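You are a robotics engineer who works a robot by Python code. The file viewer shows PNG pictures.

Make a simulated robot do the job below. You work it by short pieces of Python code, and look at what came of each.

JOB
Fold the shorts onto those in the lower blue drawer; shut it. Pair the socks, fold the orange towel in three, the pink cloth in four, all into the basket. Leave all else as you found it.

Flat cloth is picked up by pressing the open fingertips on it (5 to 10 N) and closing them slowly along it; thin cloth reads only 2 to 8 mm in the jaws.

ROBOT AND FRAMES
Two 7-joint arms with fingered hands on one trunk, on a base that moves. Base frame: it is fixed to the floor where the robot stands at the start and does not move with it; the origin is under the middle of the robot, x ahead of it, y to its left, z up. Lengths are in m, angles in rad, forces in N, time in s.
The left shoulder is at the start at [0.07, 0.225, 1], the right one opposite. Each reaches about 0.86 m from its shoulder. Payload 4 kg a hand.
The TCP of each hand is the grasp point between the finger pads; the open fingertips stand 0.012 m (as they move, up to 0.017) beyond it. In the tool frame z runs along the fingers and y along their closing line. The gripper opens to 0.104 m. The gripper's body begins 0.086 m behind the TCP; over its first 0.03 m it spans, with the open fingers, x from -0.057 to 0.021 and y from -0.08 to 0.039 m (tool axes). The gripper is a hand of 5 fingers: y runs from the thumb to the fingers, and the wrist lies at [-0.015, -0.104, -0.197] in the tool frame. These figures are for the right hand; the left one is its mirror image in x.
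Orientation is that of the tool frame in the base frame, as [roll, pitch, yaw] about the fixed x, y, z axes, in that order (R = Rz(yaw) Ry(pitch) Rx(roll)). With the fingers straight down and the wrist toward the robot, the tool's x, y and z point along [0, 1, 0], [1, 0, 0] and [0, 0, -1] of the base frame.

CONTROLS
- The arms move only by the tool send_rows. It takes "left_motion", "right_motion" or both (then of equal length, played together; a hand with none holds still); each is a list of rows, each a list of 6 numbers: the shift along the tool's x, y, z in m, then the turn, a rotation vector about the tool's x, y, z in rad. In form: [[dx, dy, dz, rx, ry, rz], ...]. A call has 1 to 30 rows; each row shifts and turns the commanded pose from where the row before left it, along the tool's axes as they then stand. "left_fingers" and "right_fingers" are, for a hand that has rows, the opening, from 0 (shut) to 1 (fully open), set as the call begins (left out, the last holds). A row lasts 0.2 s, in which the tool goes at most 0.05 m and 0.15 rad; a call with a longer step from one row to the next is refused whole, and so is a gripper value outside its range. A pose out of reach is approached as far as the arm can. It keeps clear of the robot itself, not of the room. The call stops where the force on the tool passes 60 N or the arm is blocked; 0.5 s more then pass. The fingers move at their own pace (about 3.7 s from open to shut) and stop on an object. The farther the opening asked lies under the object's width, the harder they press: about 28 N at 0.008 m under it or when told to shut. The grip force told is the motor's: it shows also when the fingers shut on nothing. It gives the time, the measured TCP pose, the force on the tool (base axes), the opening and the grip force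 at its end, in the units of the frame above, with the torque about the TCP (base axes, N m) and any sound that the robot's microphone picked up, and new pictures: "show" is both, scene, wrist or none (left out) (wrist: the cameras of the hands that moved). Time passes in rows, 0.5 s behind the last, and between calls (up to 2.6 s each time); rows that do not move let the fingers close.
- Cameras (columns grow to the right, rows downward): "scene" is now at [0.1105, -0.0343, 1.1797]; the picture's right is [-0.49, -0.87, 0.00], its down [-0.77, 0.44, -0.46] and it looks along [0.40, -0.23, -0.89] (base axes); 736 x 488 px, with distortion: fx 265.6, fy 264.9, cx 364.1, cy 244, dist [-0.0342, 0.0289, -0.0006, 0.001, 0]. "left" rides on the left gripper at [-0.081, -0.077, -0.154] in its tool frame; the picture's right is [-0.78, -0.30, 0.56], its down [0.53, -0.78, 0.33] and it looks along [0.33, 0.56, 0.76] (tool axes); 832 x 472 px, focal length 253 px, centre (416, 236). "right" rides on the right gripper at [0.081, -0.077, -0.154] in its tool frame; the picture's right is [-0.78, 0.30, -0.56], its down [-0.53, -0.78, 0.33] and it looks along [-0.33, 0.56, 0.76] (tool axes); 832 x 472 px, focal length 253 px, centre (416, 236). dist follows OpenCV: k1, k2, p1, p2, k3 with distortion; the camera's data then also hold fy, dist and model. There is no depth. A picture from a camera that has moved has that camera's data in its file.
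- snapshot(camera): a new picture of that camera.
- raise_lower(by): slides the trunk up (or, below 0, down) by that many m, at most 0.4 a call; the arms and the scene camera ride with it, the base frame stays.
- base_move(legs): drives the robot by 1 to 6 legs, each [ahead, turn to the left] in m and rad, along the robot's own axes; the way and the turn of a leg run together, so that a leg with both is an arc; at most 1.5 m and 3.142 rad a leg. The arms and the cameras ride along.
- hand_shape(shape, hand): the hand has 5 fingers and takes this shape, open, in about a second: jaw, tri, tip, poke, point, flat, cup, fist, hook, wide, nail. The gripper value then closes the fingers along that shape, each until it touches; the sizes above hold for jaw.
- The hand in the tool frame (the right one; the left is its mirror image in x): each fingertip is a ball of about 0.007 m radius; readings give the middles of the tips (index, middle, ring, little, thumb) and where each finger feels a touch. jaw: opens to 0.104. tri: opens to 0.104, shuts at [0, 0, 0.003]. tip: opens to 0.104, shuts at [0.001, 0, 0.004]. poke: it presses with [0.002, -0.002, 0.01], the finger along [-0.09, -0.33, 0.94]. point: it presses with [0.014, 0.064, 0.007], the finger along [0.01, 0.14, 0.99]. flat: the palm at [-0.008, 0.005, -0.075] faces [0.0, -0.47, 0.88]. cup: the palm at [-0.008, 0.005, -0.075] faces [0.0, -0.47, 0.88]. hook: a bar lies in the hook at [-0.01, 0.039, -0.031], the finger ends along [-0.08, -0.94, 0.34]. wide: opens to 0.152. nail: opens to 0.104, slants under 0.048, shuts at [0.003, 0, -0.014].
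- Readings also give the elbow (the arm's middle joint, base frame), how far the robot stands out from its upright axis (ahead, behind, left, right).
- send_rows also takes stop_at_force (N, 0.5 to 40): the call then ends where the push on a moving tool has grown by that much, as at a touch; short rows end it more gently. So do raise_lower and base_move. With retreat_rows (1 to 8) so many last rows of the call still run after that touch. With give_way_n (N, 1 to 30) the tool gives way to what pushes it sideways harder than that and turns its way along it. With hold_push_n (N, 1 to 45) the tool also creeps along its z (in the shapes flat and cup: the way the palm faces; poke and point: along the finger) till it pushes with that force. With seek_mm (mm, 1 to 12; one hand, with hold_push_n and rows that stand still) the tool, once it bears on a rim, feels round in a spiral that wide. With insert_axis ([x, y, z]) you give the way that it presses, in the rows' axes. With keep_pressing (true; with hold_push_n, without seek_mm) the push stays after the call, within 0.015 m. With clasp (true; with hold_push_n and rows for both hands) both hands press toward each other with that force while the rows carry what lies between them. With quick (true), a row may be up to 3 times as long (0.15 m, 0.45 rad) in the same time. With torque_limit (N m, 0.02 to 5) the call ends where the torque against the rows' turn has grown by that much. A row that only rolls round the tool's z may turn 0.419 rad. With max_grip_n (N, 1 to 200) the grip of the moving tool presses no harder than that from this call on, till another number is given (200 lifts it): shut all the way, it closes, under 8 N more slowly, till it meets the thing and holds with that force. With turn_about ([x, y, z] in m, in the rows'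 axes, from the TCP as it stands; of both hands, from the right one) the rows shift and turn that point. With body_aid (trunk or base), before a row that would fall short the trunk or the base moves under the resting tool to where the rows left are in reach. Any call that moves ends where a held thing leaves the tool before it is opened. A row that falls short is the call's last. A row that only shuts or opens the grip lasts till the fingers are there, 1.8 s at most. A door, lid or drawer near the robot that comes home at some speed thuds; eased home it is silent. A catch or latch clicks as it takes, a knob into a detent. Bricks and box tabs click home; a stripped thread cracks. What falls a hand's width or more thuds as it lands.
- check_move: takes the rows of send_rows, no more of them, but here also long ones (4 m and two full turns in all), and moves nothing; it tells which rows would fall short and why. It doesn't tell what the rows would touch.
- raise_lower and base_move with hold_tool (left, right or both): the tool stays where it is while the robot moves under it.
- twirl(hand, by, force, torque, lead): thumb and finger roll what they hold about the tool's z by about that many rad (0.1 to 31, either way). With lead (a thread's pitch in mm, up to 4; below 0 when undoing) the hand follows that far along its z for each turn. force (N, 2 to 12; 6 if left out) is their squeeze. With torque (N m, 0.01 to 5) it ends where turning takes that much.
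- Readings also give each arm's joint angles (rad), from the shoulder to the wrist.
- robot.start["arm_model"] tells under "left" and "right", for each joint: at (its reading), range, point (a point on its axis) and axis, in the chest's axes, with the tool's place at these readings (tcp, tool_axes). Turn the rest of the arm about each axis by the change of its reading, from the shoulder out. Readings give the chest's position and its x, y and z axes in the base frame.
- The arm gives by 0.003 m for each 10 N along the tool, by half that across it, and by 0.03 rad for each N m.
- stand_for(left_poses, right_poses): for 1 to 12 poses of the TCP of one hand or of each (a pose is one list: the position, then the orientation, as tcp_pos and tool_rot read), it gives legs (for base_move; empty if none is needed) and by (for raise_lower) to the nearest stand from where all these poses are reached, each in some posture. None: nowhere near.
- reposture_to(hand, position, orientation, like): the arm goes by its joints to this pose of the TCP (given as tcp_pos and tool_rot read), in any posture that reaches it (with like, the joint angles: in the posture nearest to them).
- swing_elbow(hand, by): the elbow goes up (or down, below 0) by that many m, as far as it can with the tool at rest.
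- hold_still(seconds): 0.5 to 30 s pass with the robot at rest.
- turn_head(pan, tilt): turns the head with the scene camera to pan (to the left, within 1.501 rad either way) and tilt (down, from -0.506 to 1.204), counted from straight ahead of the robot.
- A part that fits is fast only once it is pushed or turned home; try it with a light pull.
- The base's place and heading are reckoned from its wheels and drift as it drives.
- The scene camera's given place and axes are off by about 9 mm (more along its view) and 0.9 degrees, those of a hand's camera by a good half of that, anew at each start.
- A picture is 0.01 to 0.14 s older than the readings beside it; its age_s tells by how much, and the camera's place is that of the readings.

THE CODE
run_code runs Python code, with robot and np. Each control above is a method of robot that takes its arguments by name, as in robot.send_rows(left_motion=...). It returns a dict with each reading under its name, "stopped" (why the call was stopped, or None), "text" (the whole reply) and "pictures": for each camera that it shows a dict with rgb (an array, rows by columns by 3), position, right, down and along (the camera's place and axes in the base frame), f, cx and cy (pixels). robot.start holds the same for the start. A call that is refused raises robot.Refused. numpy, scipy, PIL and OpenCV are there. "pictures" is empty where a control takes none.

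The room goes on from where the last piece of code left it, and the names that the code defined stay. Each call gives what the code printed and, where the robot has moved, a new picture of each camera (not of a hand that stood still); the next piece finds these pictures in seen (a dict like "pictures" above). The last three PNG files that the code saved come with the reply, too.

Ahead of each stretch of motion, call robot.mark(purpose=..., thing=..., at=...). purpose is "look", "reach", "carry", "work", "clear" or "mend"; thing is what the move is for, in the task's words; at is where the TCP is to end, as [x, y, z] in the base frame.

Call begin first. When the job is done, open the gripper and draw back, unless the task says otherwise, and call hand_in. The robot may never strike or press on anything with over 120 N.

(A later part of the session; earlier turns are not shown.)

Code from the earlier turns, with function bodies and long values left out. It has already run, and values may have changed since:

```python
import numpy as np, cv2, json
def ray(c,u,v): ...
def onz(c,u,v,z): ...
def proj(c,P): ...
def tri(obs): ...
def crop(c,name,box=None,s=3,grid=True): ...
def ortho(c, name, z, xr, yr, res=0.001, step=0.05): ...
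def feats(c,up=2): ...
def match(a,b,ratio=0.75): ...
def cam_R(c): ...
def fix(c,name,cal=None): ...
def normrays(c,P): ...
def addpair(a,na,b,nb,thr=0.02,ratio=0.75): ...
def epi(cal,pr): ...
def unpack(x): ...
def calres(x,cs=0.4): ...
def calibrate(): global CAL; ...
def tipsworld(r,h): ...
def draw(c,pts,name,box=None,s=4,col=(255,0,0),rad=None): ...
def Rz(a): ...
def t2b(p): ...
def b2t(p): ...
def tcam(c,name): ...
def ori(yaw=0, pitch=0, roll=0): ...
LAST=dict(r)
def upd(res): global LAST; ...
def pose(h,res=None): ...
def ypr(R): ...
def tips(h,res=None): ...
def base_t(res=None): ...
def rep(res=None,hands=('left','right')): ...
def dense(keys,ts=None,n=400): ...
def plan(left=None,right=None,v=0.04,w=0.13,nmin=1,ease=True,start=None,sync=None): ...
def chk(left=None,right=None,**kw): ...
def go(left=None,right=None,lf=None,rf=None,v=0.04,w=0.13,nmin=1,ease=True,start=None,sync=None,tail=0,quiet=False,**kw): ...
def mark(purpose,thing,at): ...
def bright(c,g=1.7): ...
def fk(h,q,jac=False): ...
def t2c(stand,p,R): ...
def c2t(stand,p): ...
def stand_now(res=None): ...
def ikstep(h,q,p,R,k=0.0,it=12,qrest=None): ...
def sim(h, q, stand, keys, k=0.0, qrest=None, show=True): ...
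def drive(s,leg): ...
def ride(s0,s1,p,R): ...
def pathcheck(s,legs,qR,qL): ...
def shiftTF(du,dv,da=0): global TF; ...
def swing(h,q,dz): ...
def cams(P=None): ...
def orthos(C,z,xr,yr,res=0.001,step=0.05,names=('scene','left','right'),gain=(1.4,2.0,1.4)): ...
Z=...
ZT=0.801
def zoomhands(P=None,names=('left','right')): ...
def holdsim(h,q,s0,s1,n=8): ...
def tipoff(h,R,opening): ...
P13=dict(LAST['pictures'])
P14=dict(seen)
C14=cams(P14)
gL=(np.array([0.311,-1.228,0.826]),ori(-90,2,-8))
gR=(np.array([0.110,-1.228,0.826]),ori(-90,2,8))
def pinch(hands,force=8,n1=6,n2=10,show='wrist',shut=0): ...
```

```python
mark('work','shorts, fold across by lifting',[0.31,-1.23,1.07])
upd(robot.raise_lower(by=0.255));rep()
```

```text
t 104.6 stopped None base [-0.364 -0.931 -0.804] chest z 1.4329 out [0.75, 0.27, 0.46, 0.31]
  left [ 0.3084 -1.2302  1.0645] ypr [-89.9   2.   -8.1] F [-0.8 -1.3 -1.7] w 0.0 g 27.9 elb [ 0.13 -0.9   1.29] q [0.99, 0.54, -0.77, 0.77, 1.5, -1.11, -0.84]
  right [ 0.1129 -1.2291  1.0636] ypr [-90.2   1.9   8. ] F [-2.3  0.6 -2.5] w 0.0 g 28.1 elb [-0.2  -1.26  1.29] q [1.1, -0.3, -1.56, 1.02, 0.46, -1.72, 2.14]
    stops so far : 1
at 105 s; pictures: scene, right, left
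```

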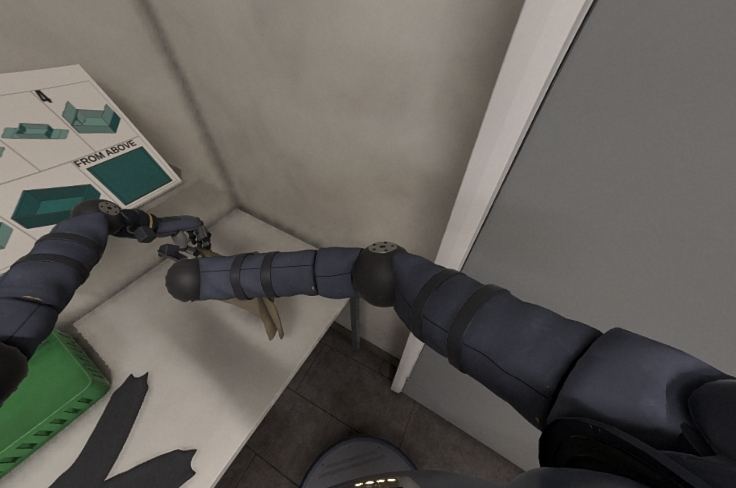

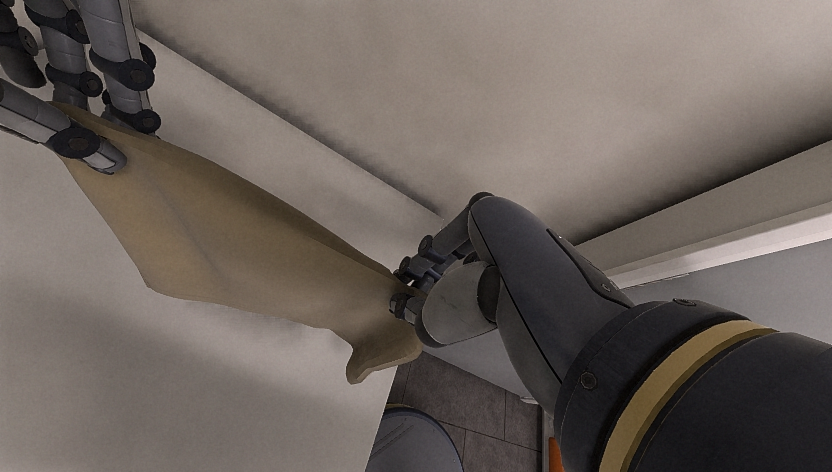

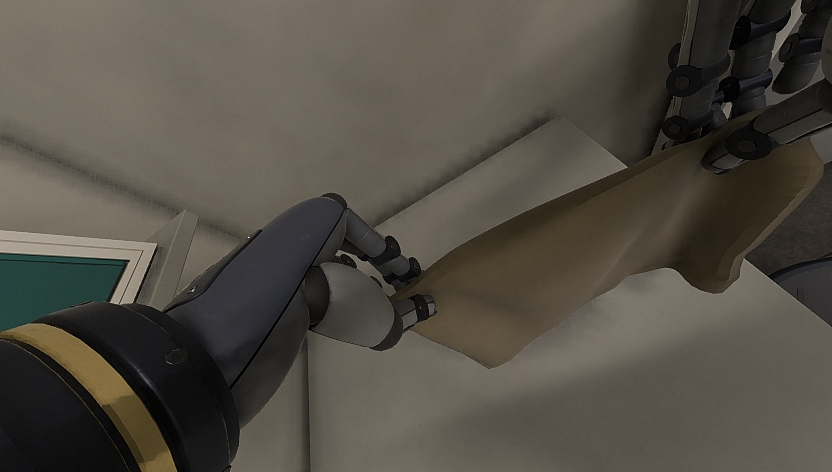

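```python
P15=dict(seen)
sn=stand_now();qR=LAST['right_joint angles'];qL=LAST['left_joint angles']
legs=[[-0.20,0.2],[-0.17,0],[-0.36,-0.9],[0,1.85]]
sE=pathcheck(sn,legs,qR,qL)
def pair(c,yaw,pitch,sep=0.196,rl=-8,rr=8):
    d=Rz(np.radians(yaw))@np.array([0,sep/2,0]);c=np.array(c,float)
    return (c+d,ori(yaw,pitch,rl)),(c-d,ori(yaw,pitch,rr))
L0=ride(sn,sE,*pose('left'));R0_=ride(sn,sE,*pose('right'));print(L0[0],ypr(L0[1]),R0_[0],ypr(R0_[1]))
A=pair([-0.13,-0.2,1.04],0,5,rl=-2,rr=12)
qR1=sim('right',qR,sE,[R0_,A[1]])[-1][0];qL1=sim('left',qL,sE,[L0,A[0]])[-1][0]
sF=sE+[0,0,0,-0.34]
K=[pair([-0.13,-0.2,0.70],0,5,rl=-2,rr=12),pair([-0.09,-0.2,0.67],0,5,rl=-2,rr=12),pair([-0.22,-0.2,0.54],0,-5,rl=-2,rr=12),pair([-0.35,-0.2,0.445],0,-18,rl=-2,rr=12)]
sim('right',qR1,sF,[k[1] for k in K]);_=sim('left',qL1,sF,[k[0] for k in K])
```

```text
[-0.4  -0.9  -0.75] dr 0.35 Relb [-0.22 -1.21] R [ 0.09 -1.17] L [ 0.29 -1.16] Lelb [ 0.1  -0.84]
[-0.44 -0.86 -0.7 ] dr 0.32 Relb [-0.24 -1.17] R [ 0.07 -1.11] L [ 0.26 -1.09] Lelb [ 0.06 -0.78]
[-0.48 -0.83 -0.65] dr 0.29 Relb [-0.27 -1.13] R [ 0.04 -1.05] L [ 0.23 -1.02] Lelb [ 0.01 -0.72]
[-0.52 -0.8  -0.6 ] dr 0.27 Relb [-0.29 -1.09] R [ 0.01 -1.  ] L [ 0.2  -0.96] Lelb [-0.04 -0.67]
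[-0.55 -0.78 -0.6 ] dr 0.25 Relb [-0.33 -1.07] R [-0.02 -0.97] L [ 0.17 -0.93] Lelb [-0.07 -0.64]
[-0.59 -0.75 -0.6 ] dr 0.25 Relb [-0.36 -1.04] R [-0.06 -0.95] L [ 0.13 -0.91] Lelb [-0.11 -0.62]
[-0.62 -0.73 -0.6 ] dr 0.25 Relb [-0.4  -1.02] R [-0.09 -0.92] L [ 0.1  -0.89] Lelb [-0.14 -0.6 ]
[-0.66 -0.71 -0.6 ] dr 0.26 Relb [-0.43 -0.99] R [-0.13 -0.9 ] L [ 0.06 -0.86] Lelb [-0.17 -0.57]
[-0.72 -0.65 -0.83] dr 0.29 Relb [-0.57 -0.98] R [-0.25 -0.95] L [-0.06 -0.96] Lelb [-0.22 -0.62]
[-0.78 -0.57 -1.05] dr 0.33 Relb [-0.7  -0.93] R [-0.39 -0.98] L [-0.2  -1.03] Lelb [-0.29 -0.66]
[-0.81 -0.49 -1.28] dr 0.37 Relb [-0.82 -0.85] R [-0.52 -0.97] L [-0.35 -1.06] Lelb [-0.35 -0.69]
[-0.83 -0.4  -1.5 ] dr 0.4 Relb [-0.91 -0.76] R [-0.65 -0.94] L [-0.5  -1.06] Lelb [-0.42 -0.7 ]
[-0.83 -0.4  -1.04] dr 0.4 Relb [-0.75 -0.76] R [-0.43 -0.8 ] L [-0.24 -0.85] Lelb [-0.34 -0.49]
[-0.83 -0.4  -0.58] dr 0.4 Relb [-0.6  -0.68] R [-0.3  -0.58] L [-0.11 -0.54] Lelb [-0.35 -0.26]
[-0.83 -0.4  -0.12] dr 0.4 Relb [-0.5  -0.55] R [-0.27 -0.33] L [-0.12 -0.2 ] Lelb [-0.47 -0.06]
[-0.83 -0.4   0.35] dr 0.4 Relb [-0.46 -0.39] R [-0.36 -0.09] L [-0.28  0.09] Lelb [-0.66  0.07]
[-0.28040567  0.08857436  1.0645    ] [-24.1   2.   -8.1] [-0.36122484 -0.08943932  1.0636    ] [-24.3   1.9   8. ]
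right end q [1.17, 0.47, -1.59, 1.27, 0.52, -0.93, 1.61] elbow [-0.38 -0.62  1.31] max err 0.0 0.0 elbow v [-0.62 -0.39] zmin 1.29
left end q [1.1, 0.03, -1.03, 0.52, 0.86, -0.67, 0.11] elbow [-0.56 -0.07  1.29] max err 0.0 0.0 elbow v [-0.07  0.06] zmin 1.27
right end q [0.74, 0.28, -1.67, 1.03, 0.5, -0.73, 1.75] elbow [-0.46 -0.59  0.85] max err 0.0 0.0 elbow v [-0.62 -0.58] zmin 0.85
left end q [0.81, -0.1, -1.07, 0.03, 1.13, -0.53, -0.29] elbow [-0.59 -0.13  0.87] max err 0.207 0.39 elbow v [-0.22 -0.07] zmin 0.87
at 105 s; pictures: none, as the robot has not moved
```

```python
legs=[[-0.20,0.2],[-0.17,0],[-0.41,-0.9],[0.17,1.78]]
sE=sn
for l in legs:sE=drive(sE,l)
print(sE)
mark('carry','shorts to the lower blue drawer',[-0.13,-0.1,1.05])
upd(robot.base_move(legs=legs));rep()
```

```text
[-0.73047447 -0.44635935  0.276       1.4329    ]
t 115.1 stopped None base [-0.723 -0.462  0.262] chest z 1.4329 out [0.75, 0.27, 0.46, 0.31]
  left [-0.1396 -0.0149  1.0651] ypr [-28.8   2.   -8.1] F [ 0.2 -2.7 -1.8] w 0.0 g 28.0 elb [-0.51 -0.01  1.29] q [0.99, 0.55, -0.77, 0.77, 1.49, -1.12, -0.84]
  right [-0.2345 -0.1862  1.0638] ypr [-28.6   1.9   8. ] F [-2.4 -1.2 -0.6] w 0.0 g 27.9 elb [-0.36 -0.48  1.29] q [1.1, -0.29, -1.55, 1.03, 0.46, -1.72, 2.13]
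    stops so far : 1
    cut short : leg 4
at 115 s; pictures: scene, right, left
```

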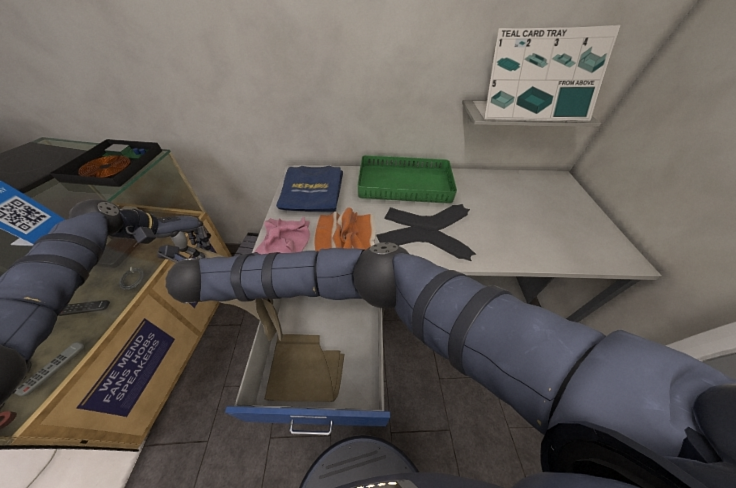

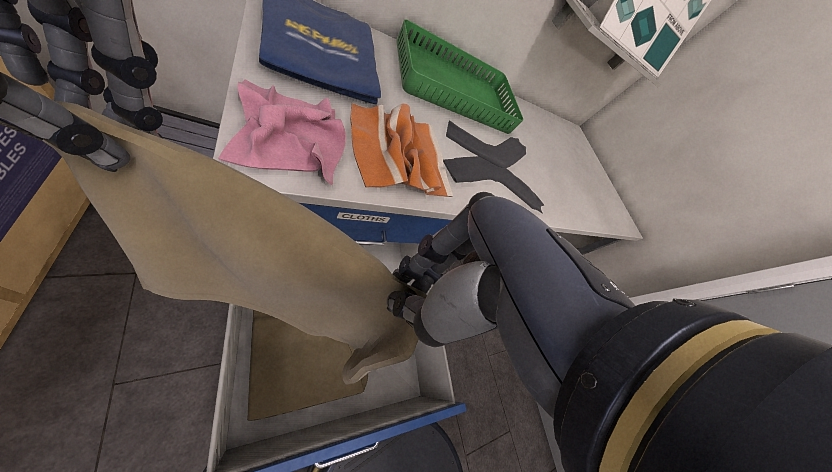

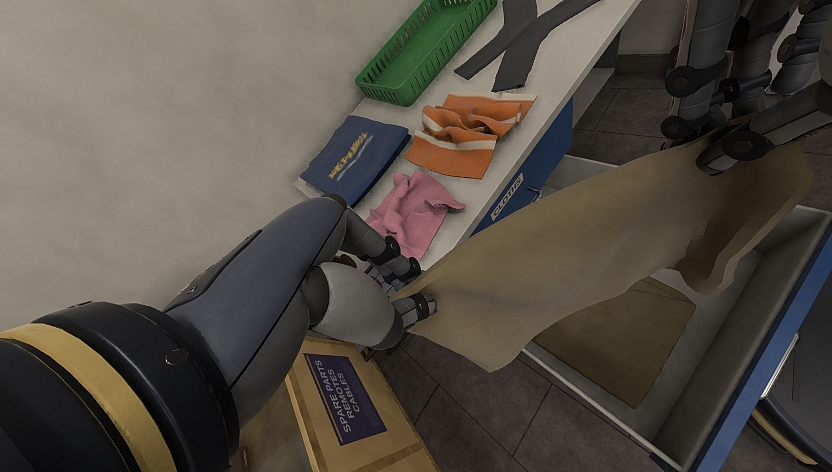

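```python
P16=dict(seen);C16=cams(P16)
print('near right corner',onz(C16['scene'],663,276.5,ZT),onz(C16['right'],642,237.5,ZT))
print('far right corner',onz(C16['scene'],572,171,ZT),onz(C16['right'],580,125,ZT))
print('near left corner',onz(C16['right'],213,160,ZT))
print('front top L',tri([(C16['scene'],227,406.5),(C16['left'],683,480)]),onz(C16['scene'],227,406.5,0.607),'R',onz(C16['scene'],390,411,0.607),onz(C16['right'],464,404,0.607))
print('model',tri([(C16['scene'],264.5,399),(C16['right'],248,421),(C16['left'],636,409)]),tri([(C16['scene'],334,403),(C16['right'],362,394),(C16['left'],696,306)]))
ortho(bright(C16['scene'],1.5),'a.png',0.425,(-0.55,0.1),(-0.65,0.1),res=0.0008)
ortho(bright(C16['scene'],1.3),'b.png',ZT,(-0.1,0.8),(-1.65,0.1),res=0.0013,step=0.1)
```

```text
near right corner [ 0.00649158 -1.55413427  0.801     ] [ 0.01469868 -1.52995877  0.801     ]
far right corner [ 0.70532251 -1.57218279  0.801     ] [ 0.72055365 -1.55849555  0.801     ]
near left corner [0.05621395 0.00254907 0.801     ]
front top L (array([-0.42502963, -0.01092251,  0.60819058]), [0.0062879024618240405, 0.006287902461823939]) [-0.42885268 -0.00533227  0.607     ] R [-0.42607314 -0.54192189  0.607     ] [-0.42202693 -0.53521649  0.607     ]
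model (array([-0.3702941 , -0.06682155,  0.43171891]), [0.00243588389724637, 0.003932736834436315, 0.002428669980059461]) (array([-0.37166198, -0.33885824,  0.41037216]), [0.0024480877707988022, 0.00385128368904299, 0.004171339350075599])
at 115 s; pictures: a.png, b.png
```

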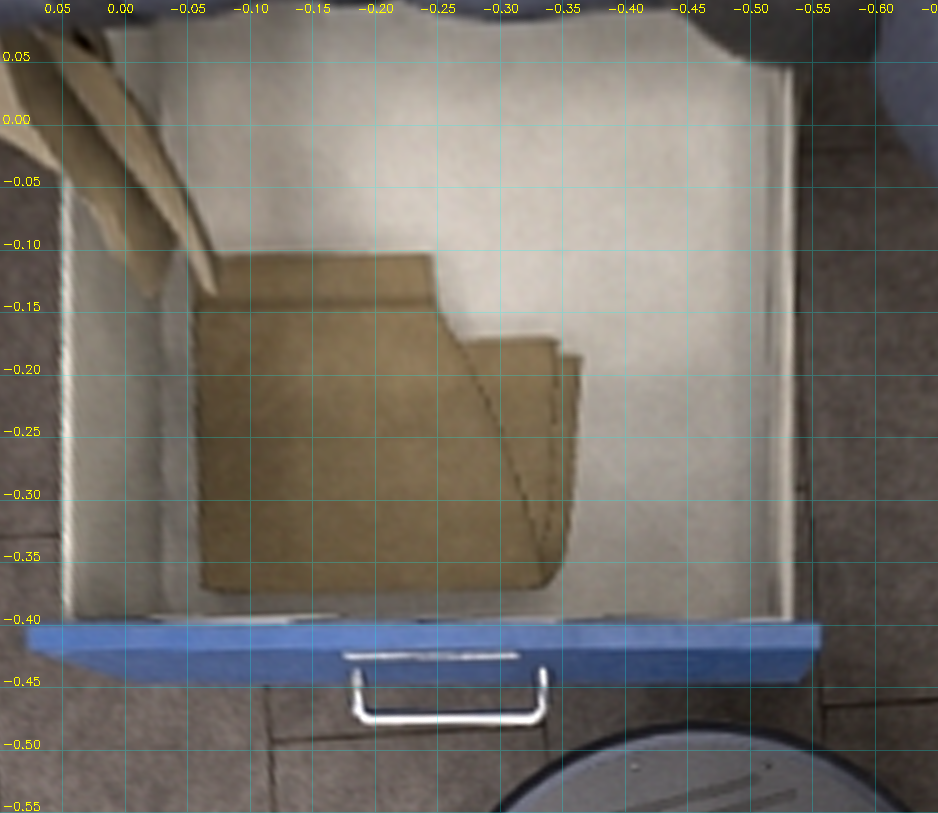

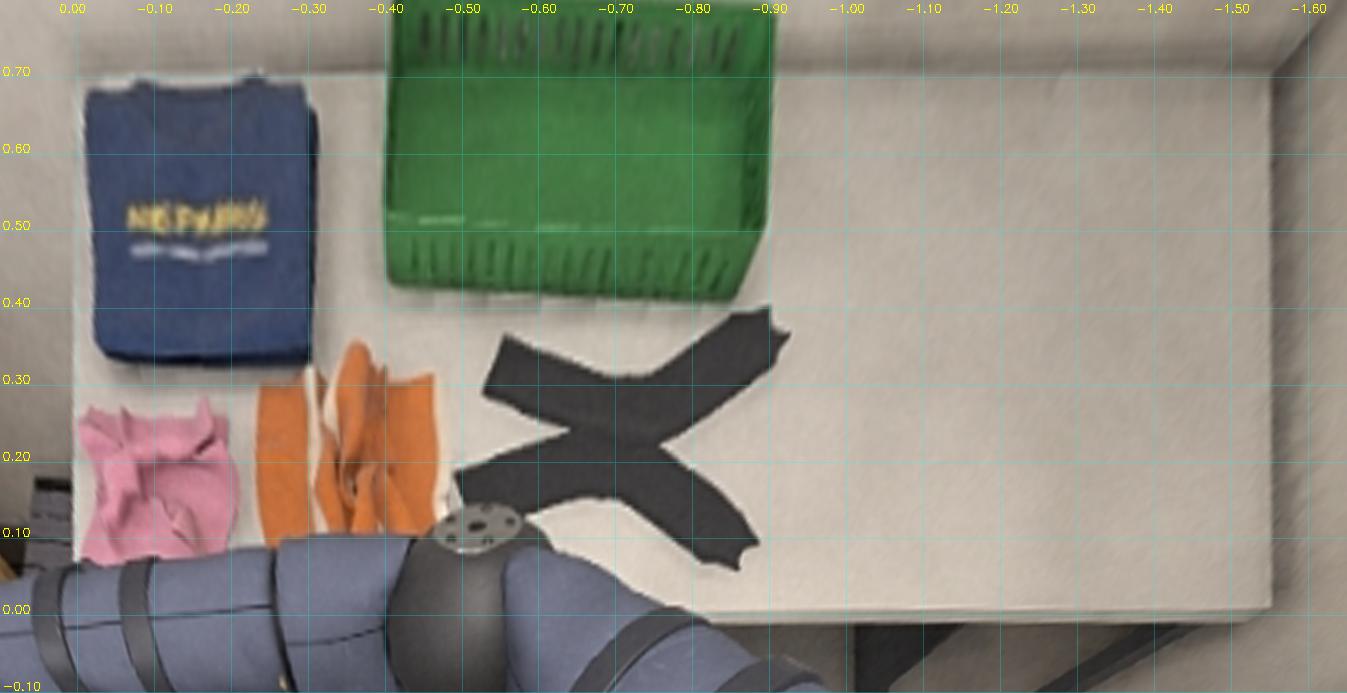

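```python
sn=stand_now();vc=-0.201
mid=pair([-0.16,-0.15,1.055],-14,3,rl=-5,rr=10);A=pair([-0.12,vc,1.04],0,6,rl=-2,rr=12)
qR1=sim('right',LAST['right_joint angles'],sn,[pose('right'),mid[1],A[1]])[-1][0];qL1=sim('left',LAST['left_joint angles'],sn,[pose('left'),mid[0],A[0]])[-1][0]
sF=sn+[0,0,0,-0.35]
K=[pair([u,vc,z],0,p,rl=-2,rr=12) for u,z,p in ((-0.12,0.69,6),(-0.095,0.672,6),(-0.15,0.635,4),(-0.235,0.575,-2),(-0.31,0.50,-12),(-0.343,0.45,-18))]
o=sim('right',qR1,sF,[k[1] for k in K]);o2=sim('left',qL1,sF,[k[0] for k in K])
print(o[-1][4],o2[-1][4])
sF=sn+[0,0,0,-0.45]
o=sim('right',qR1,sF,[k[1] for k in K]);o2=sim('left',qL1,sF,[k[0] for k in K])
if chk(left=[mid[0],A[0]],right=[mid[1],A[1]]):
    go(left=[mid[0],A[0]],right=[mid[1],A[1]],v=0.03,show='both')
```

```text
right end q [1.15, 0.26, -1.65, 1.4, 0.39, -1.15, 1.79] elbow [-0.3  -0.65  1.3 ] max err 0.0 0.0 elbow v [-0.65 -0.48] zmin 1.29
left end q [0.8, 0.56, -0.91, 1.3, 0.71, -0.83, 0.36] elbow [-0.55 -0.01  1.24] max err 0.0 0.0 elbow v [-0.01  0.  ] zmin 1.24
right end q [0.71, 0.09, -1.77, 1.13, 0.37, -0.93, 1.94] elbow [-0.39 -0.62  0.83] max err 0.0 0.0 elbow v [-0.65 -0.62] zmin 0.83
left end q [0.44, 0.62, -1.05, 1.2, 0.71, -0.73, 0.36] elbow [-0.64 -0.02  0.83] max err 0.0 0.0 elbow v [-0.03 -0.  ] zmin 0.83
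[-0.38367818 -0.3545779   0.66284343] [-0.38155326 -0.08118502  0.66932968]
right end q [0.85, 0.21, -1.73, 1.52, 0.46, -1.19, 1.97] elbow [-0.35 -0.65  0.76] max err 0.0 0.0 elbow v [-0.66 -0.65] zmin 0.76
left end q [0.47, 0.8, -1.01, 1.58, 0.73, -0.96, 0.48] elbow [-0.66  0.02  0.77] max err 0.0 0.0 elbow v [-0.01  0.03] zmin 0.77
6 rows; every row is in reach
t 120.8 stopped None base [-0.723 -0.462  0.262] chest z 1.4329 out [0.72, 0.27, 0.46, 0.36]
  left [-0.1204 -0.1032  1.04  ] ypr [-0.   5.9 -1.9] F [ 1.1 -1.2 -2.9] w 0.0 g 27.7 elb [-0.55 -0.02  1.24] q [0.78, 0.55, -0.88, 1.3, 0.7, -0.84, 0.34]
  right [-0.1204 -0.2993  1.0401] ypr [ 0.2  5.8 12.2] F [-2.2 -0.6 -0.8] w 0.0 g 27.7 elb [-0.3  -0.65  1.3 ] q [1.15, 0.27, -1.64, 1.41, 0.39, -1.15, 1.79]
    left joints allow a turn about the tool's z of : [1.222, -2.094]
    right joints allow a turn about the tool's z of : [1.571, -2.443]
    stops so far : 1
at 121 s; pictures: scene, right, left
```

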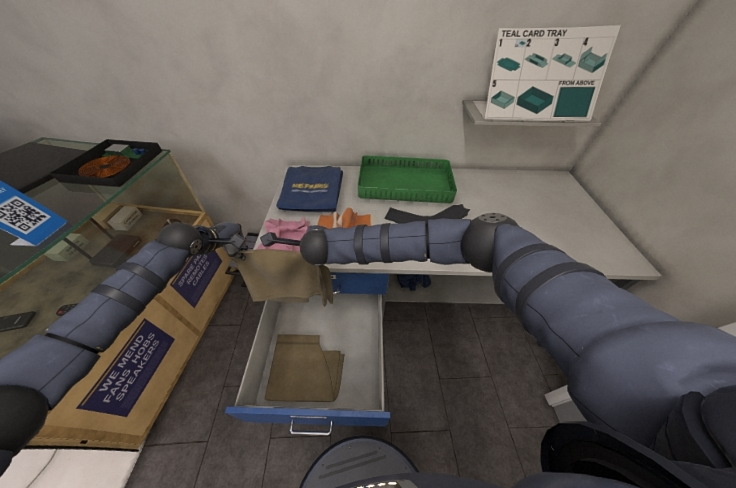

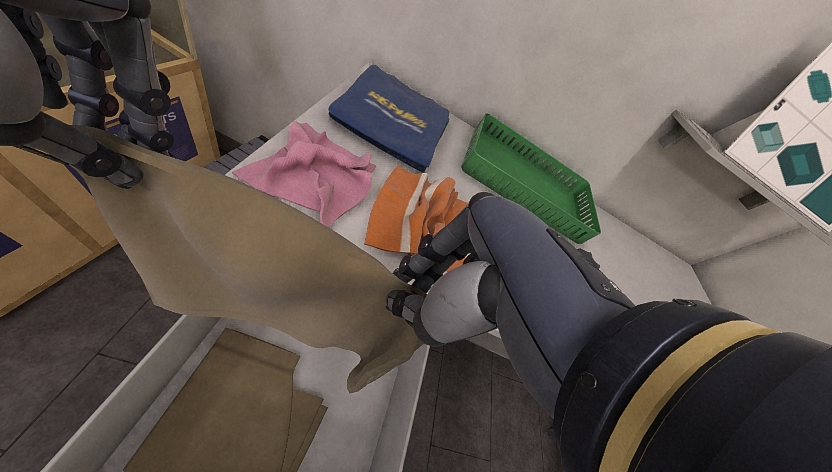

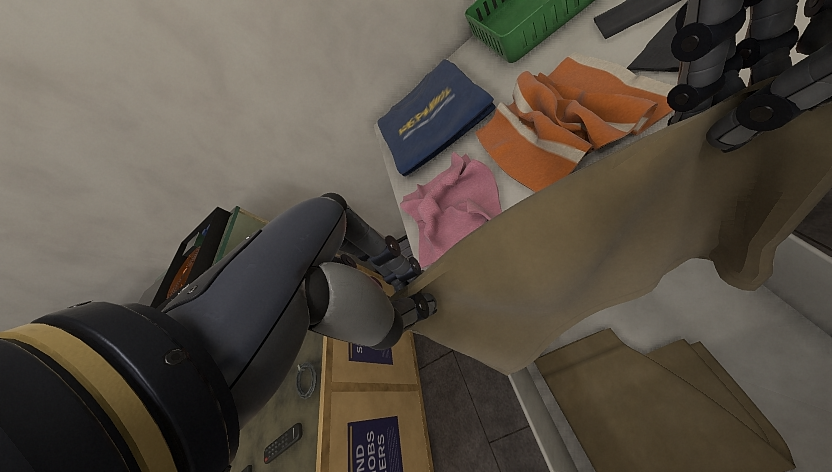

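```python
P17=dict(LAST['pictures'])
def pair2(u,z,p): return (np.array([u,vc+0.099,z]),ori(0,p,-2)),(np.array([u,vc-0.099,z]),ori(15,p,2))
A=pair2(-0.125,0.995,8)
if chk(left=[A[0]],right=[A[1]]):
    go(left=[A[0]],right=[A[1]],v=0.02,w=0.07)
    upd(robot.raise_lower(by=-0.30));rep()
```

```text
4 rows; every row is in reach
t 125.8 stopped None base [-0.723 -0.462  0.262] chest z 1.4325 out [0.71, 0.27, 0.46, 0.35]
  left [-0.1255 -0.1019  0.9962] ypr [ 0.2  7.9 -2.1] F [ 1.  -2.6 -0.2] w 0.0 g 27.8 elb [-0.56 -0.03  1.22] q [0.71, 0.53, -0.88, 1.24, 0.65, -0.71, 0.34]
  right [-0.1252 -0.3006  0.9954] ypr [14.6  8.2  2.1] F [-0.1 -1.5 -1.3] w 0.0 g 27.8 elb [-0.3  -0.64  1.29] q [1.14, 0.22, -1.76, 1.31, 0.35, -1.03, 1.62]
    left joints allow a turn about the tool's z of : [1.222, -1.92]
    right joints allow a turn about the tool's z of : [1.396, -1.047]
    stops so far : 1
t 130.1 stopped None base [-0.723 -0.462  0.262] chest z 1.133 out [0.71, 0.27, 0.46, 0.35]
  left [-0.1251 -0.1019  0.6968] ypr [ 0.2  7.9 -2.1] F [-0.5 -2.4 -0.4] w 0.0 g 27.9 elb [-0.56 -0.03  0.92] q [0.72, 0.53, -0.9, 1.23, 0.65, -0.7, 0.35]
  right [-0.1248 -0.3008  0.6966] ypr [14.6  8.2  2.1] F [ 0.1 -0.3 -1.7] w 0.0 g 27.9 elb [-0.3  -0.64  0.99] q [1.14, 0.23, -1.76, 1.31, 0.35, -1.03, 1.61]
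    stops so far : 1
at 130 s; pictures: scene, right, left
```

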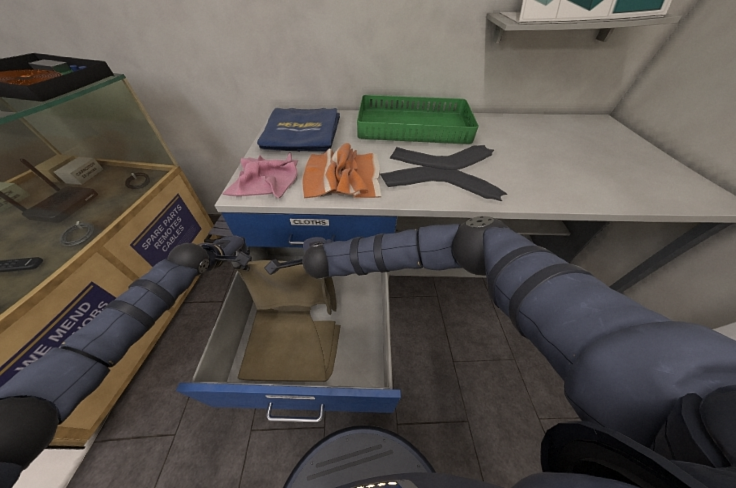

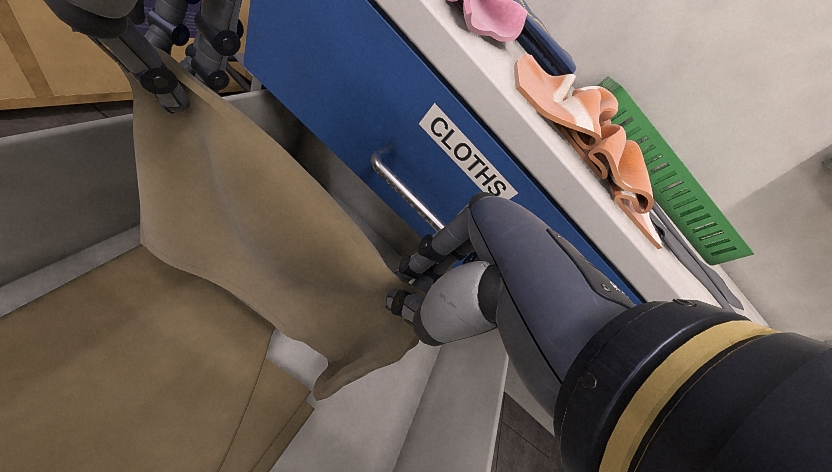

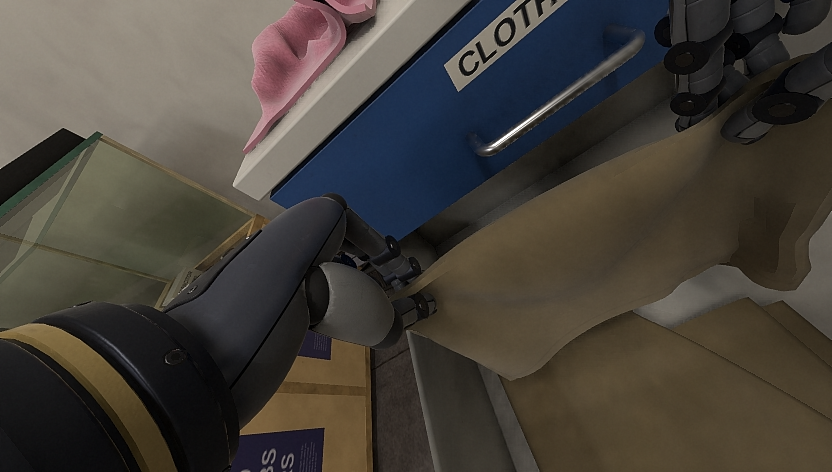

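```python
def pair2(u,z,p,dv=0,yr=15): return (np.array([u,vc+0.099+dv,z]),ori(0,p,-2)),(np.array([u,vc-0.099+dv,z]),ori(yr,p,2))
K=[pair2(-0.10,0.675,8,-0.015),pair2(-0.135,0.635,6,-0.03),pair2(-0.175,0.605,3,-0.02),pair2(-0.235,0.565,-2,0.0)]
mark('carry','shorts onto those in the drawer',[-0.343,-0.102,0.45])
if chk(left=[k[0] for k in K],right=[k[1] for k in K],v=0.025):
    go(left=[k[0] for k in K],right=[k[1] for k in K],v=0.025,show='both')
    crop(bright(LAST['pictures']['scene'],1.8),'a.png',(190,230,410,420),s=5)
```

```text
11 rows; every row is in reach
t 133.5 stopped None base [-0.723 -0.462  0.262] chest z 1.1326 out [0.62, 0.27, 0.47, 0.32]
  left [-0.2349 -0.1018  0.5635] ypr [-0.5 -2.  -2.1] F [ 3.7 -2.2  0.7] w 0.0 g 28.0 elb [-0.61 -0.03  0.89] q [0.5, 0.57, -0.93, 1.2, 0.63, -0.61, 0.33]
  right [-0.2357 -0.3015  0.5646] ypr [15.1 -1.9  1.4] F [ 1.9 -1.5 -1.7] w 0.0 g 27.9 elb [-0.35 -0.61  0.92] q [0.9, 0.11, -1.83, 1.17, 0.3, -0.99, 1.68]
    left joints allow a turn about the tool's z of : [0.175, -2.094]
    right joints allow a turn about the tool's z of : [0.873, -1.745]
    stops so far : 1
at 134 s; pictures: scene, right, left, a.png
```

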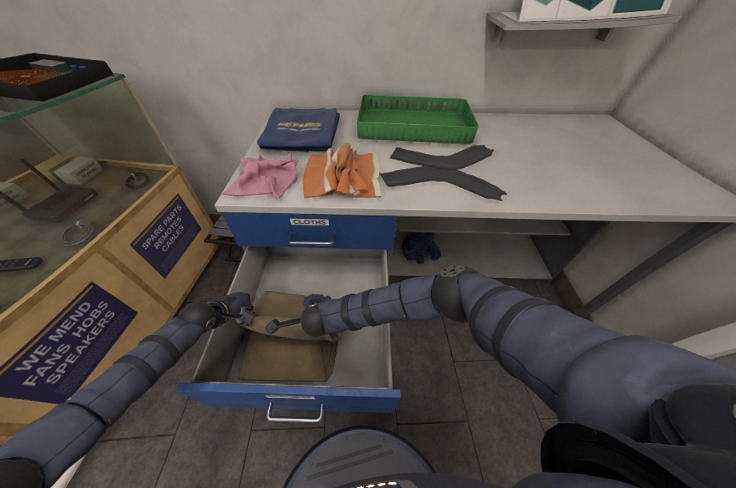

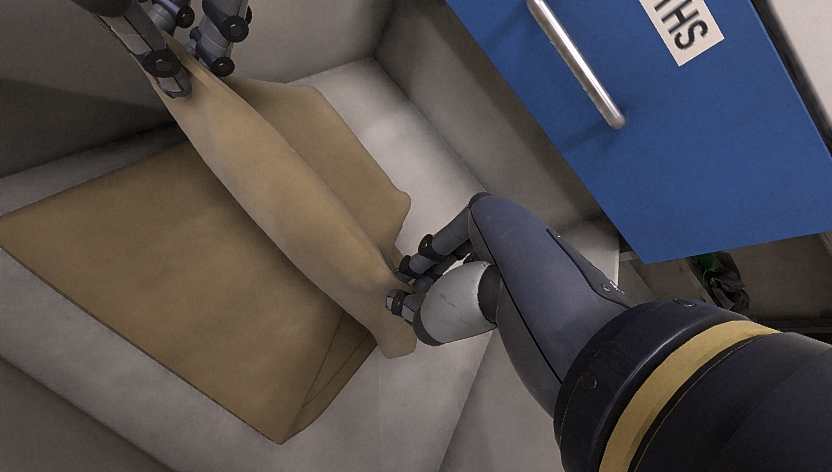

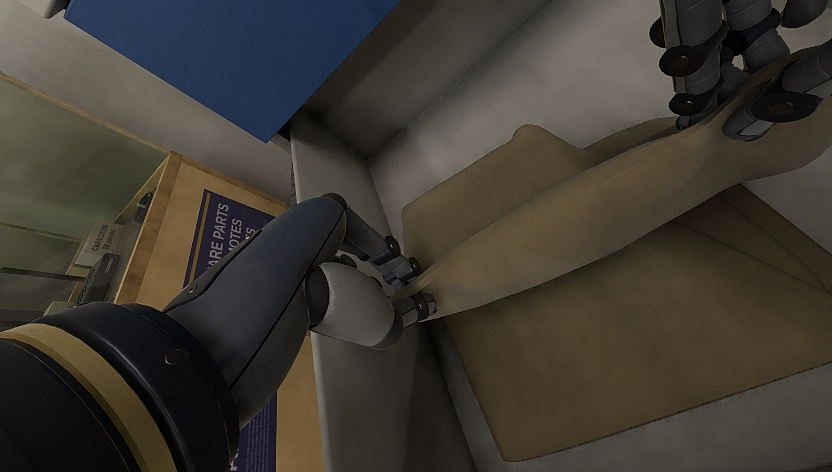

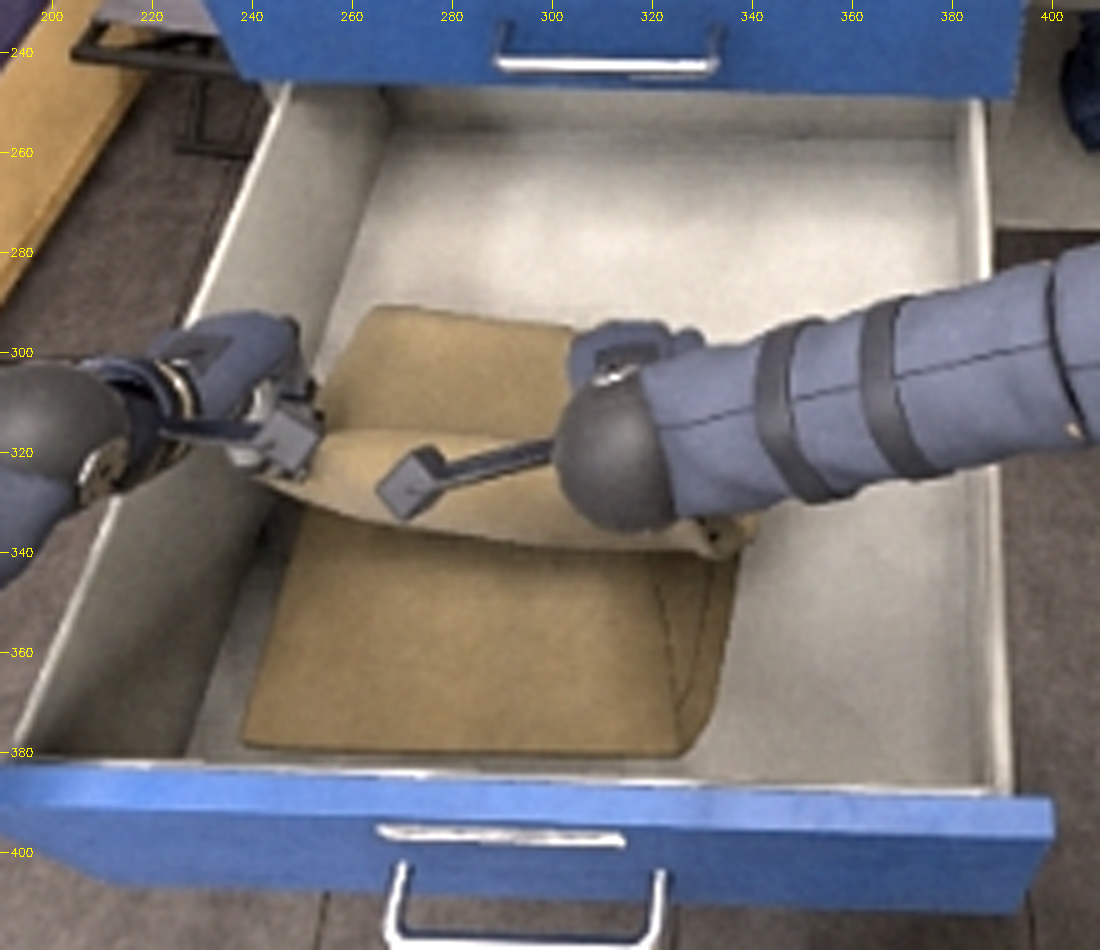

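```python
P18=dict(LAST['pictures']);C18=cams(P18)
print('model near L',tri([(C18['scene'],238,378),(C18['left'],503,461)]),'near R',tri([(C18['scene'],326,380.5),(C18['right'],279,443)]))
print('front inner floor',onz(C18['right'],0,357,0.414),onz(C18['right'],155,471,0.414),onz(C18['left'],725,471,0.414))
print('front top',onz(C18['scene'],300,387,0.607),onz(C18['scene'],300,393,0.607),onz(C18['scene'],300,385,0.58))
print('left wall floor',onz(C18['left'],466,460,0.414),onz(C18['left'],368,162,0.414),'top',onz(C18['left'],322,470,0.58),onz(C18['scene'],199,366,0.58))
print('waist L',tri([(C18['scene'],264,291),(C18['right'],313,86),(C18['left'],402,209)]))
K=[pair2(-0.305,0.50,-11,0,12),pair2(-0.342,0.452,-17,0,10)]
o=sim('right',LAST['right_joint angles'],stand_now(),[pose('right')]+[k[1] for k in K]);o2=sim('left',LAST['left_joint angles'],stand_now(),[pose('left')]+[k[0] for k in K])
chk(left=[k[0] for k in K],right=[k[1] for k in K],v=0.025)
```

```text
model near L (array([-0.36969317, -0.06184301,  0.4246575 ]), [0.0014281173808114809, 0.0014281173808115028]) near R (array([-0.36613868, -0.33642573,  0.41880674]), [0.0005515374855015472, 0.0005515374855015439])
front inner floor [-0.41516863 -0.14317161  0.414     ] [-0.41952337 -0.27318365  0.414     ] [-0.41147274 -0.21102583  0.414     ]
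front top [-0.42855748 -0.29900306  0.607     ] [-0.44152701 -0.30135024  0.607     ] [-0.41808762 -0.29239803  0.58      ]
left wall floor [-0.36310388 -0.01799556  0.414     ] [ 0.12504284 -0.02894657  0.414     ] top [-0.31578039 -0.00456288  0.58      ] [-0.38128801 -0.0189222   0.58      ]
waist L (array([-0.08739025, -0.08274323,  0.47514376]), [0.0006255414182636399, 0.0007743930349030442, 0.0008704899034207394])
right end q [0.67, -0.1, -1.83, 0.76, 0.47, -0.82, 1.62] elbow [-0.42 -0.56  0.87] max err 0.0 0.0 elbow v [-0.61 -0.56] zmin 0.87
left end q [0.42, 0.5, -1.03, 0.96, 0.75, -0.59, 0.23] elbow [-0.62 -0.05  0.87] max err 0.0 0.0 elbow v [-0.05 -0.03] zmin 0.87
8 rows; every row is in reach
at 134 s; pictures: scene
```

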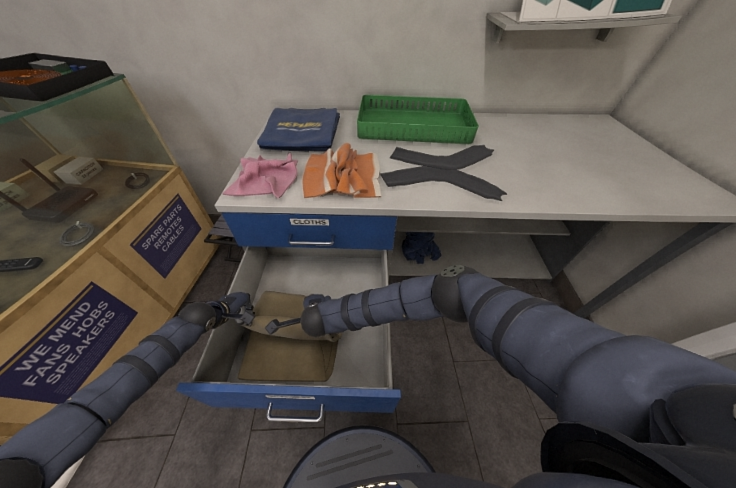

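```python
go(left=[k[0] for k in K],right=[k[1] for k in K],v=0.02,show='both')
P19=dict(LAST['pictures']);C19=cams(P19)
orthos(C19,0.44,(-0.45,0.05),(-0.5,0.05),res=0.0006,gain=(1.8,2.2,1.6))
```

```text
t 136.9 stopped None base [-0.723 -0.462  0.262] chest z 1.1333 out [0.53, 0.27, 0.45, 0.31]
  left [-0.3388 -0.103   0.4564] ypr [  0.3 -16.2  -1.9] F [ 3.6 -1.1  9.7] w 0.0 g 28.3 elb [-0.63 -0.05  0.87] q [0.42, 0.5, -1.01, 0.97, 0.72, -0.59, 0.24]
  right [-0.3407 -0.2988  0.4559] ypr [ 10.5 -16.7   2.5] F [ 4.8 -2.3  7.2] w 0.0 g 27.9 elb [-0.43 -0.57  0.87] q [0.62, -0.08, -1.7, 0.78, 0.37, -0.85, 1.55]
    left joints allow a turn about the tool's z of : [0.175, -1.571]
    right joints allow a turn about the tool's z of : [0.175, -0.698]
    stops so far : 1
at 137 s; pictures: scene, right, left, a.png, b.png, c.png
```

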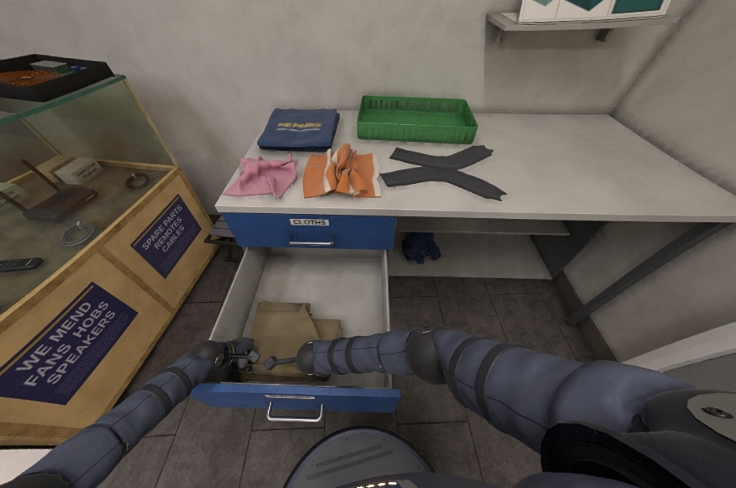

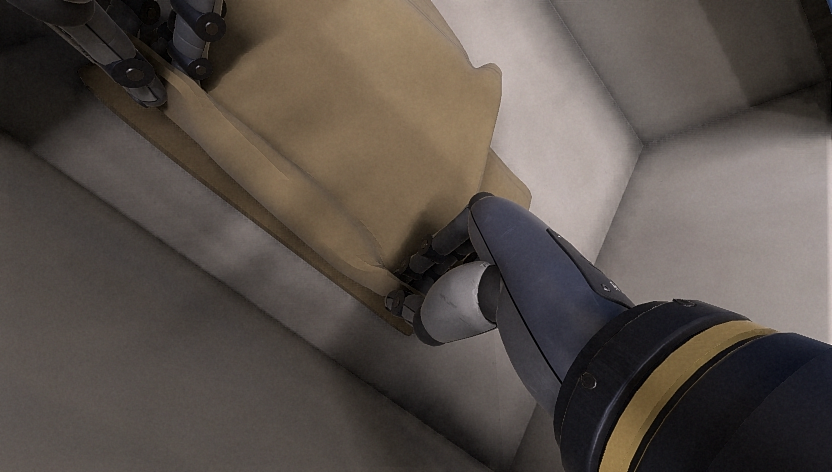

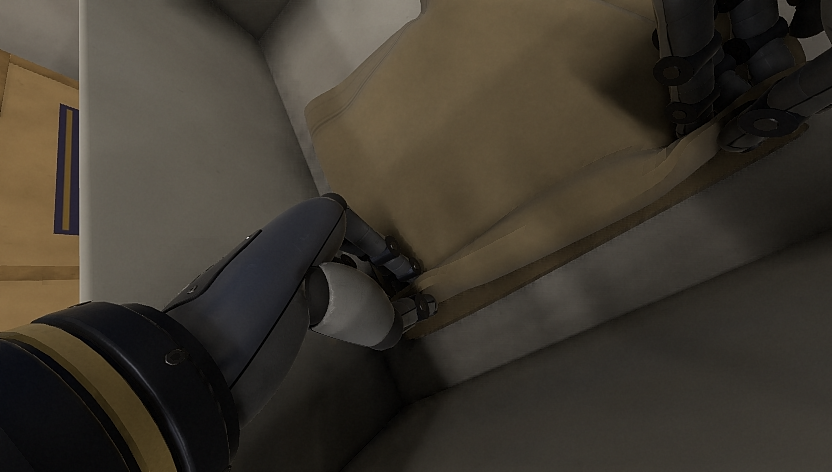

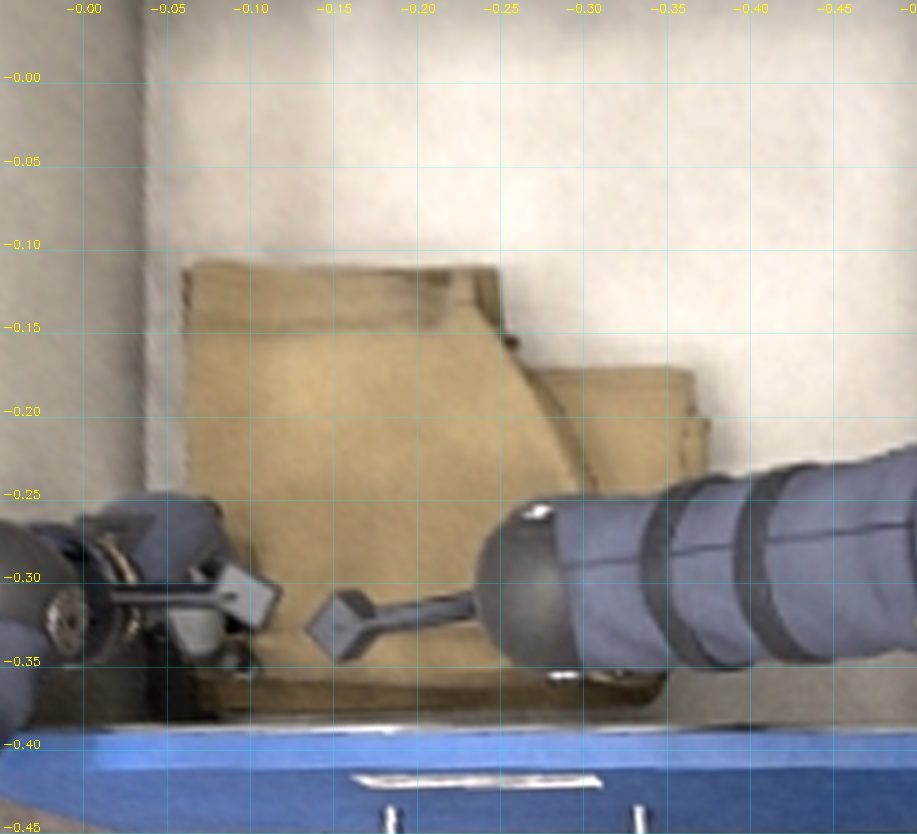

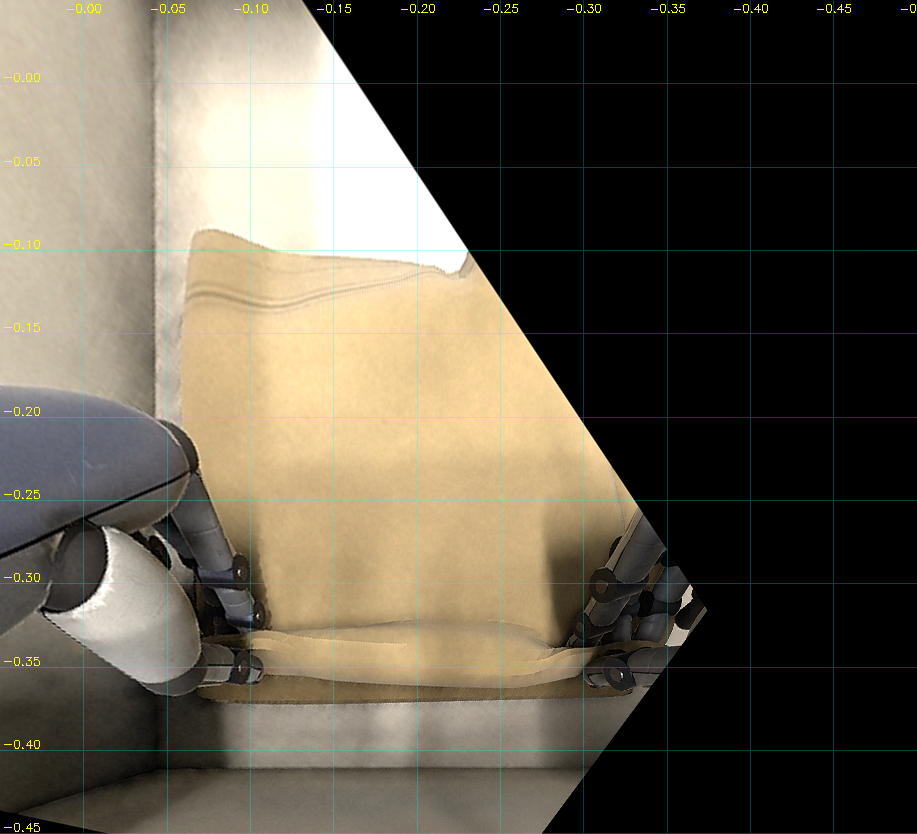

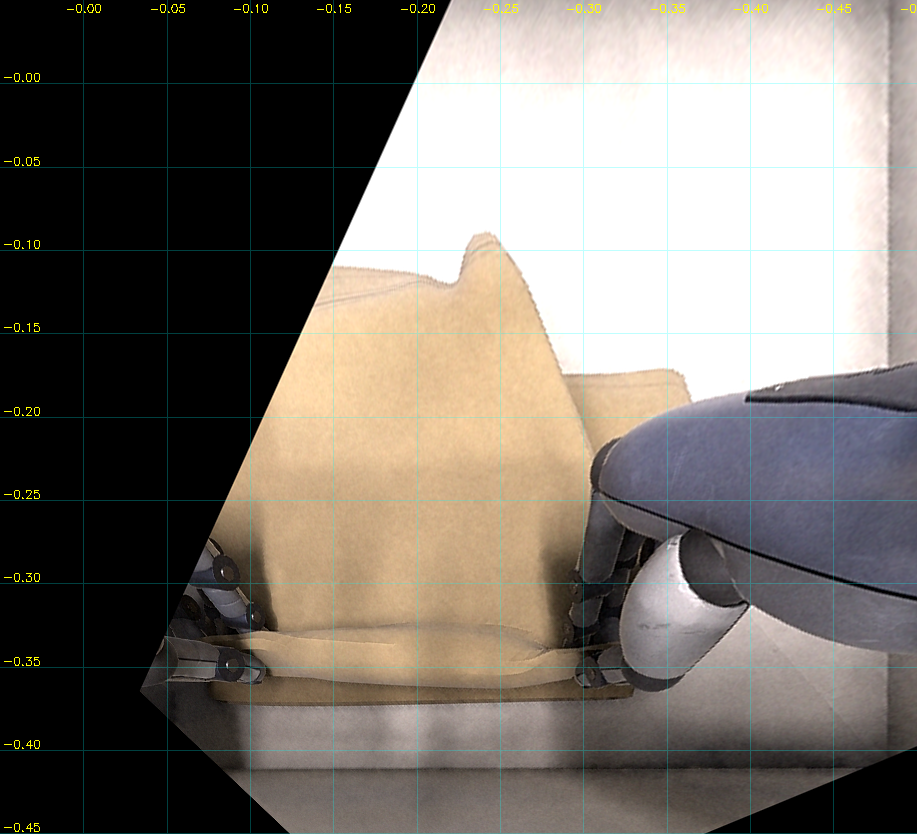

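```python
mark('clear','shorts',[-0.32,-0.1,0.62])
K=[pair2(-0.341,0.464,-18,0,10)]
go(left=[k[0] for k in K],right=[k[1] for k in K],lf=0.3,rf=0.3,tail=2,quiet=True)
K=[pair2(-0.366,0.466,-24,0,8),pair2(-0.366,0.50,-24,0,8),pair2(-0.33,0.58,-14,0,8)]
if chk(left=[k[0] for k in K],right=[k[1] for k in K],v=0.02):
    go(left=[k[0] for k in K],right=[k[1] for k in K],v=0.02,show='both')
    P20=dict(LAST['pictures']);C20=cams(P20)
    orthos(C20,0.45,(-0.45,0.05),(-0.5,0.05),res=0.0006,gain=(1.8,2.0,1.3))
```

```text
9 rows; every row is in reach
t 141.0 stopped stopped in row 5 (left hand): the held thing left the tool; the commanded pose is now the measured one base [-0.723 -0.462  0.262] chest z 1.1326 out [0.52, 0.27, 0.49, 0.31]
  left [-0.3637 -0.1024  0.5107] ypr [  0.2 -23.5  -2. ] F [-0.1 -1.8  0.2] w 0.0305 g 0.1 elb [-0.64 -0.02  0.89] q [0.44, 0.65, -1.04, 1.26, 0.75, -0.86, 0.35]
  right [-0.3642 -0.3004  0.5107] ypr [  8.  -23.9   2.1] F [ 3.3 -2.8 -1.6] w 0.031 g 0.1 elb [-0.41 -0.6   0.87] q [0.65, 0.04, -1.59, 1.09, 0.48, -1.1, 1.5]
    left joints allow a turn about the tool's z of : [1.047, -1.92]
    right joints allow a turn about the tool's z of : [0.524, -0.873]
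    stops so far : 1
    stopped in row 5 (left hand) : the held thing left the tool; the commanded pose is now the measured one
at 141 s; pictures: scene, right, left, a.png, b.png, c.png
```

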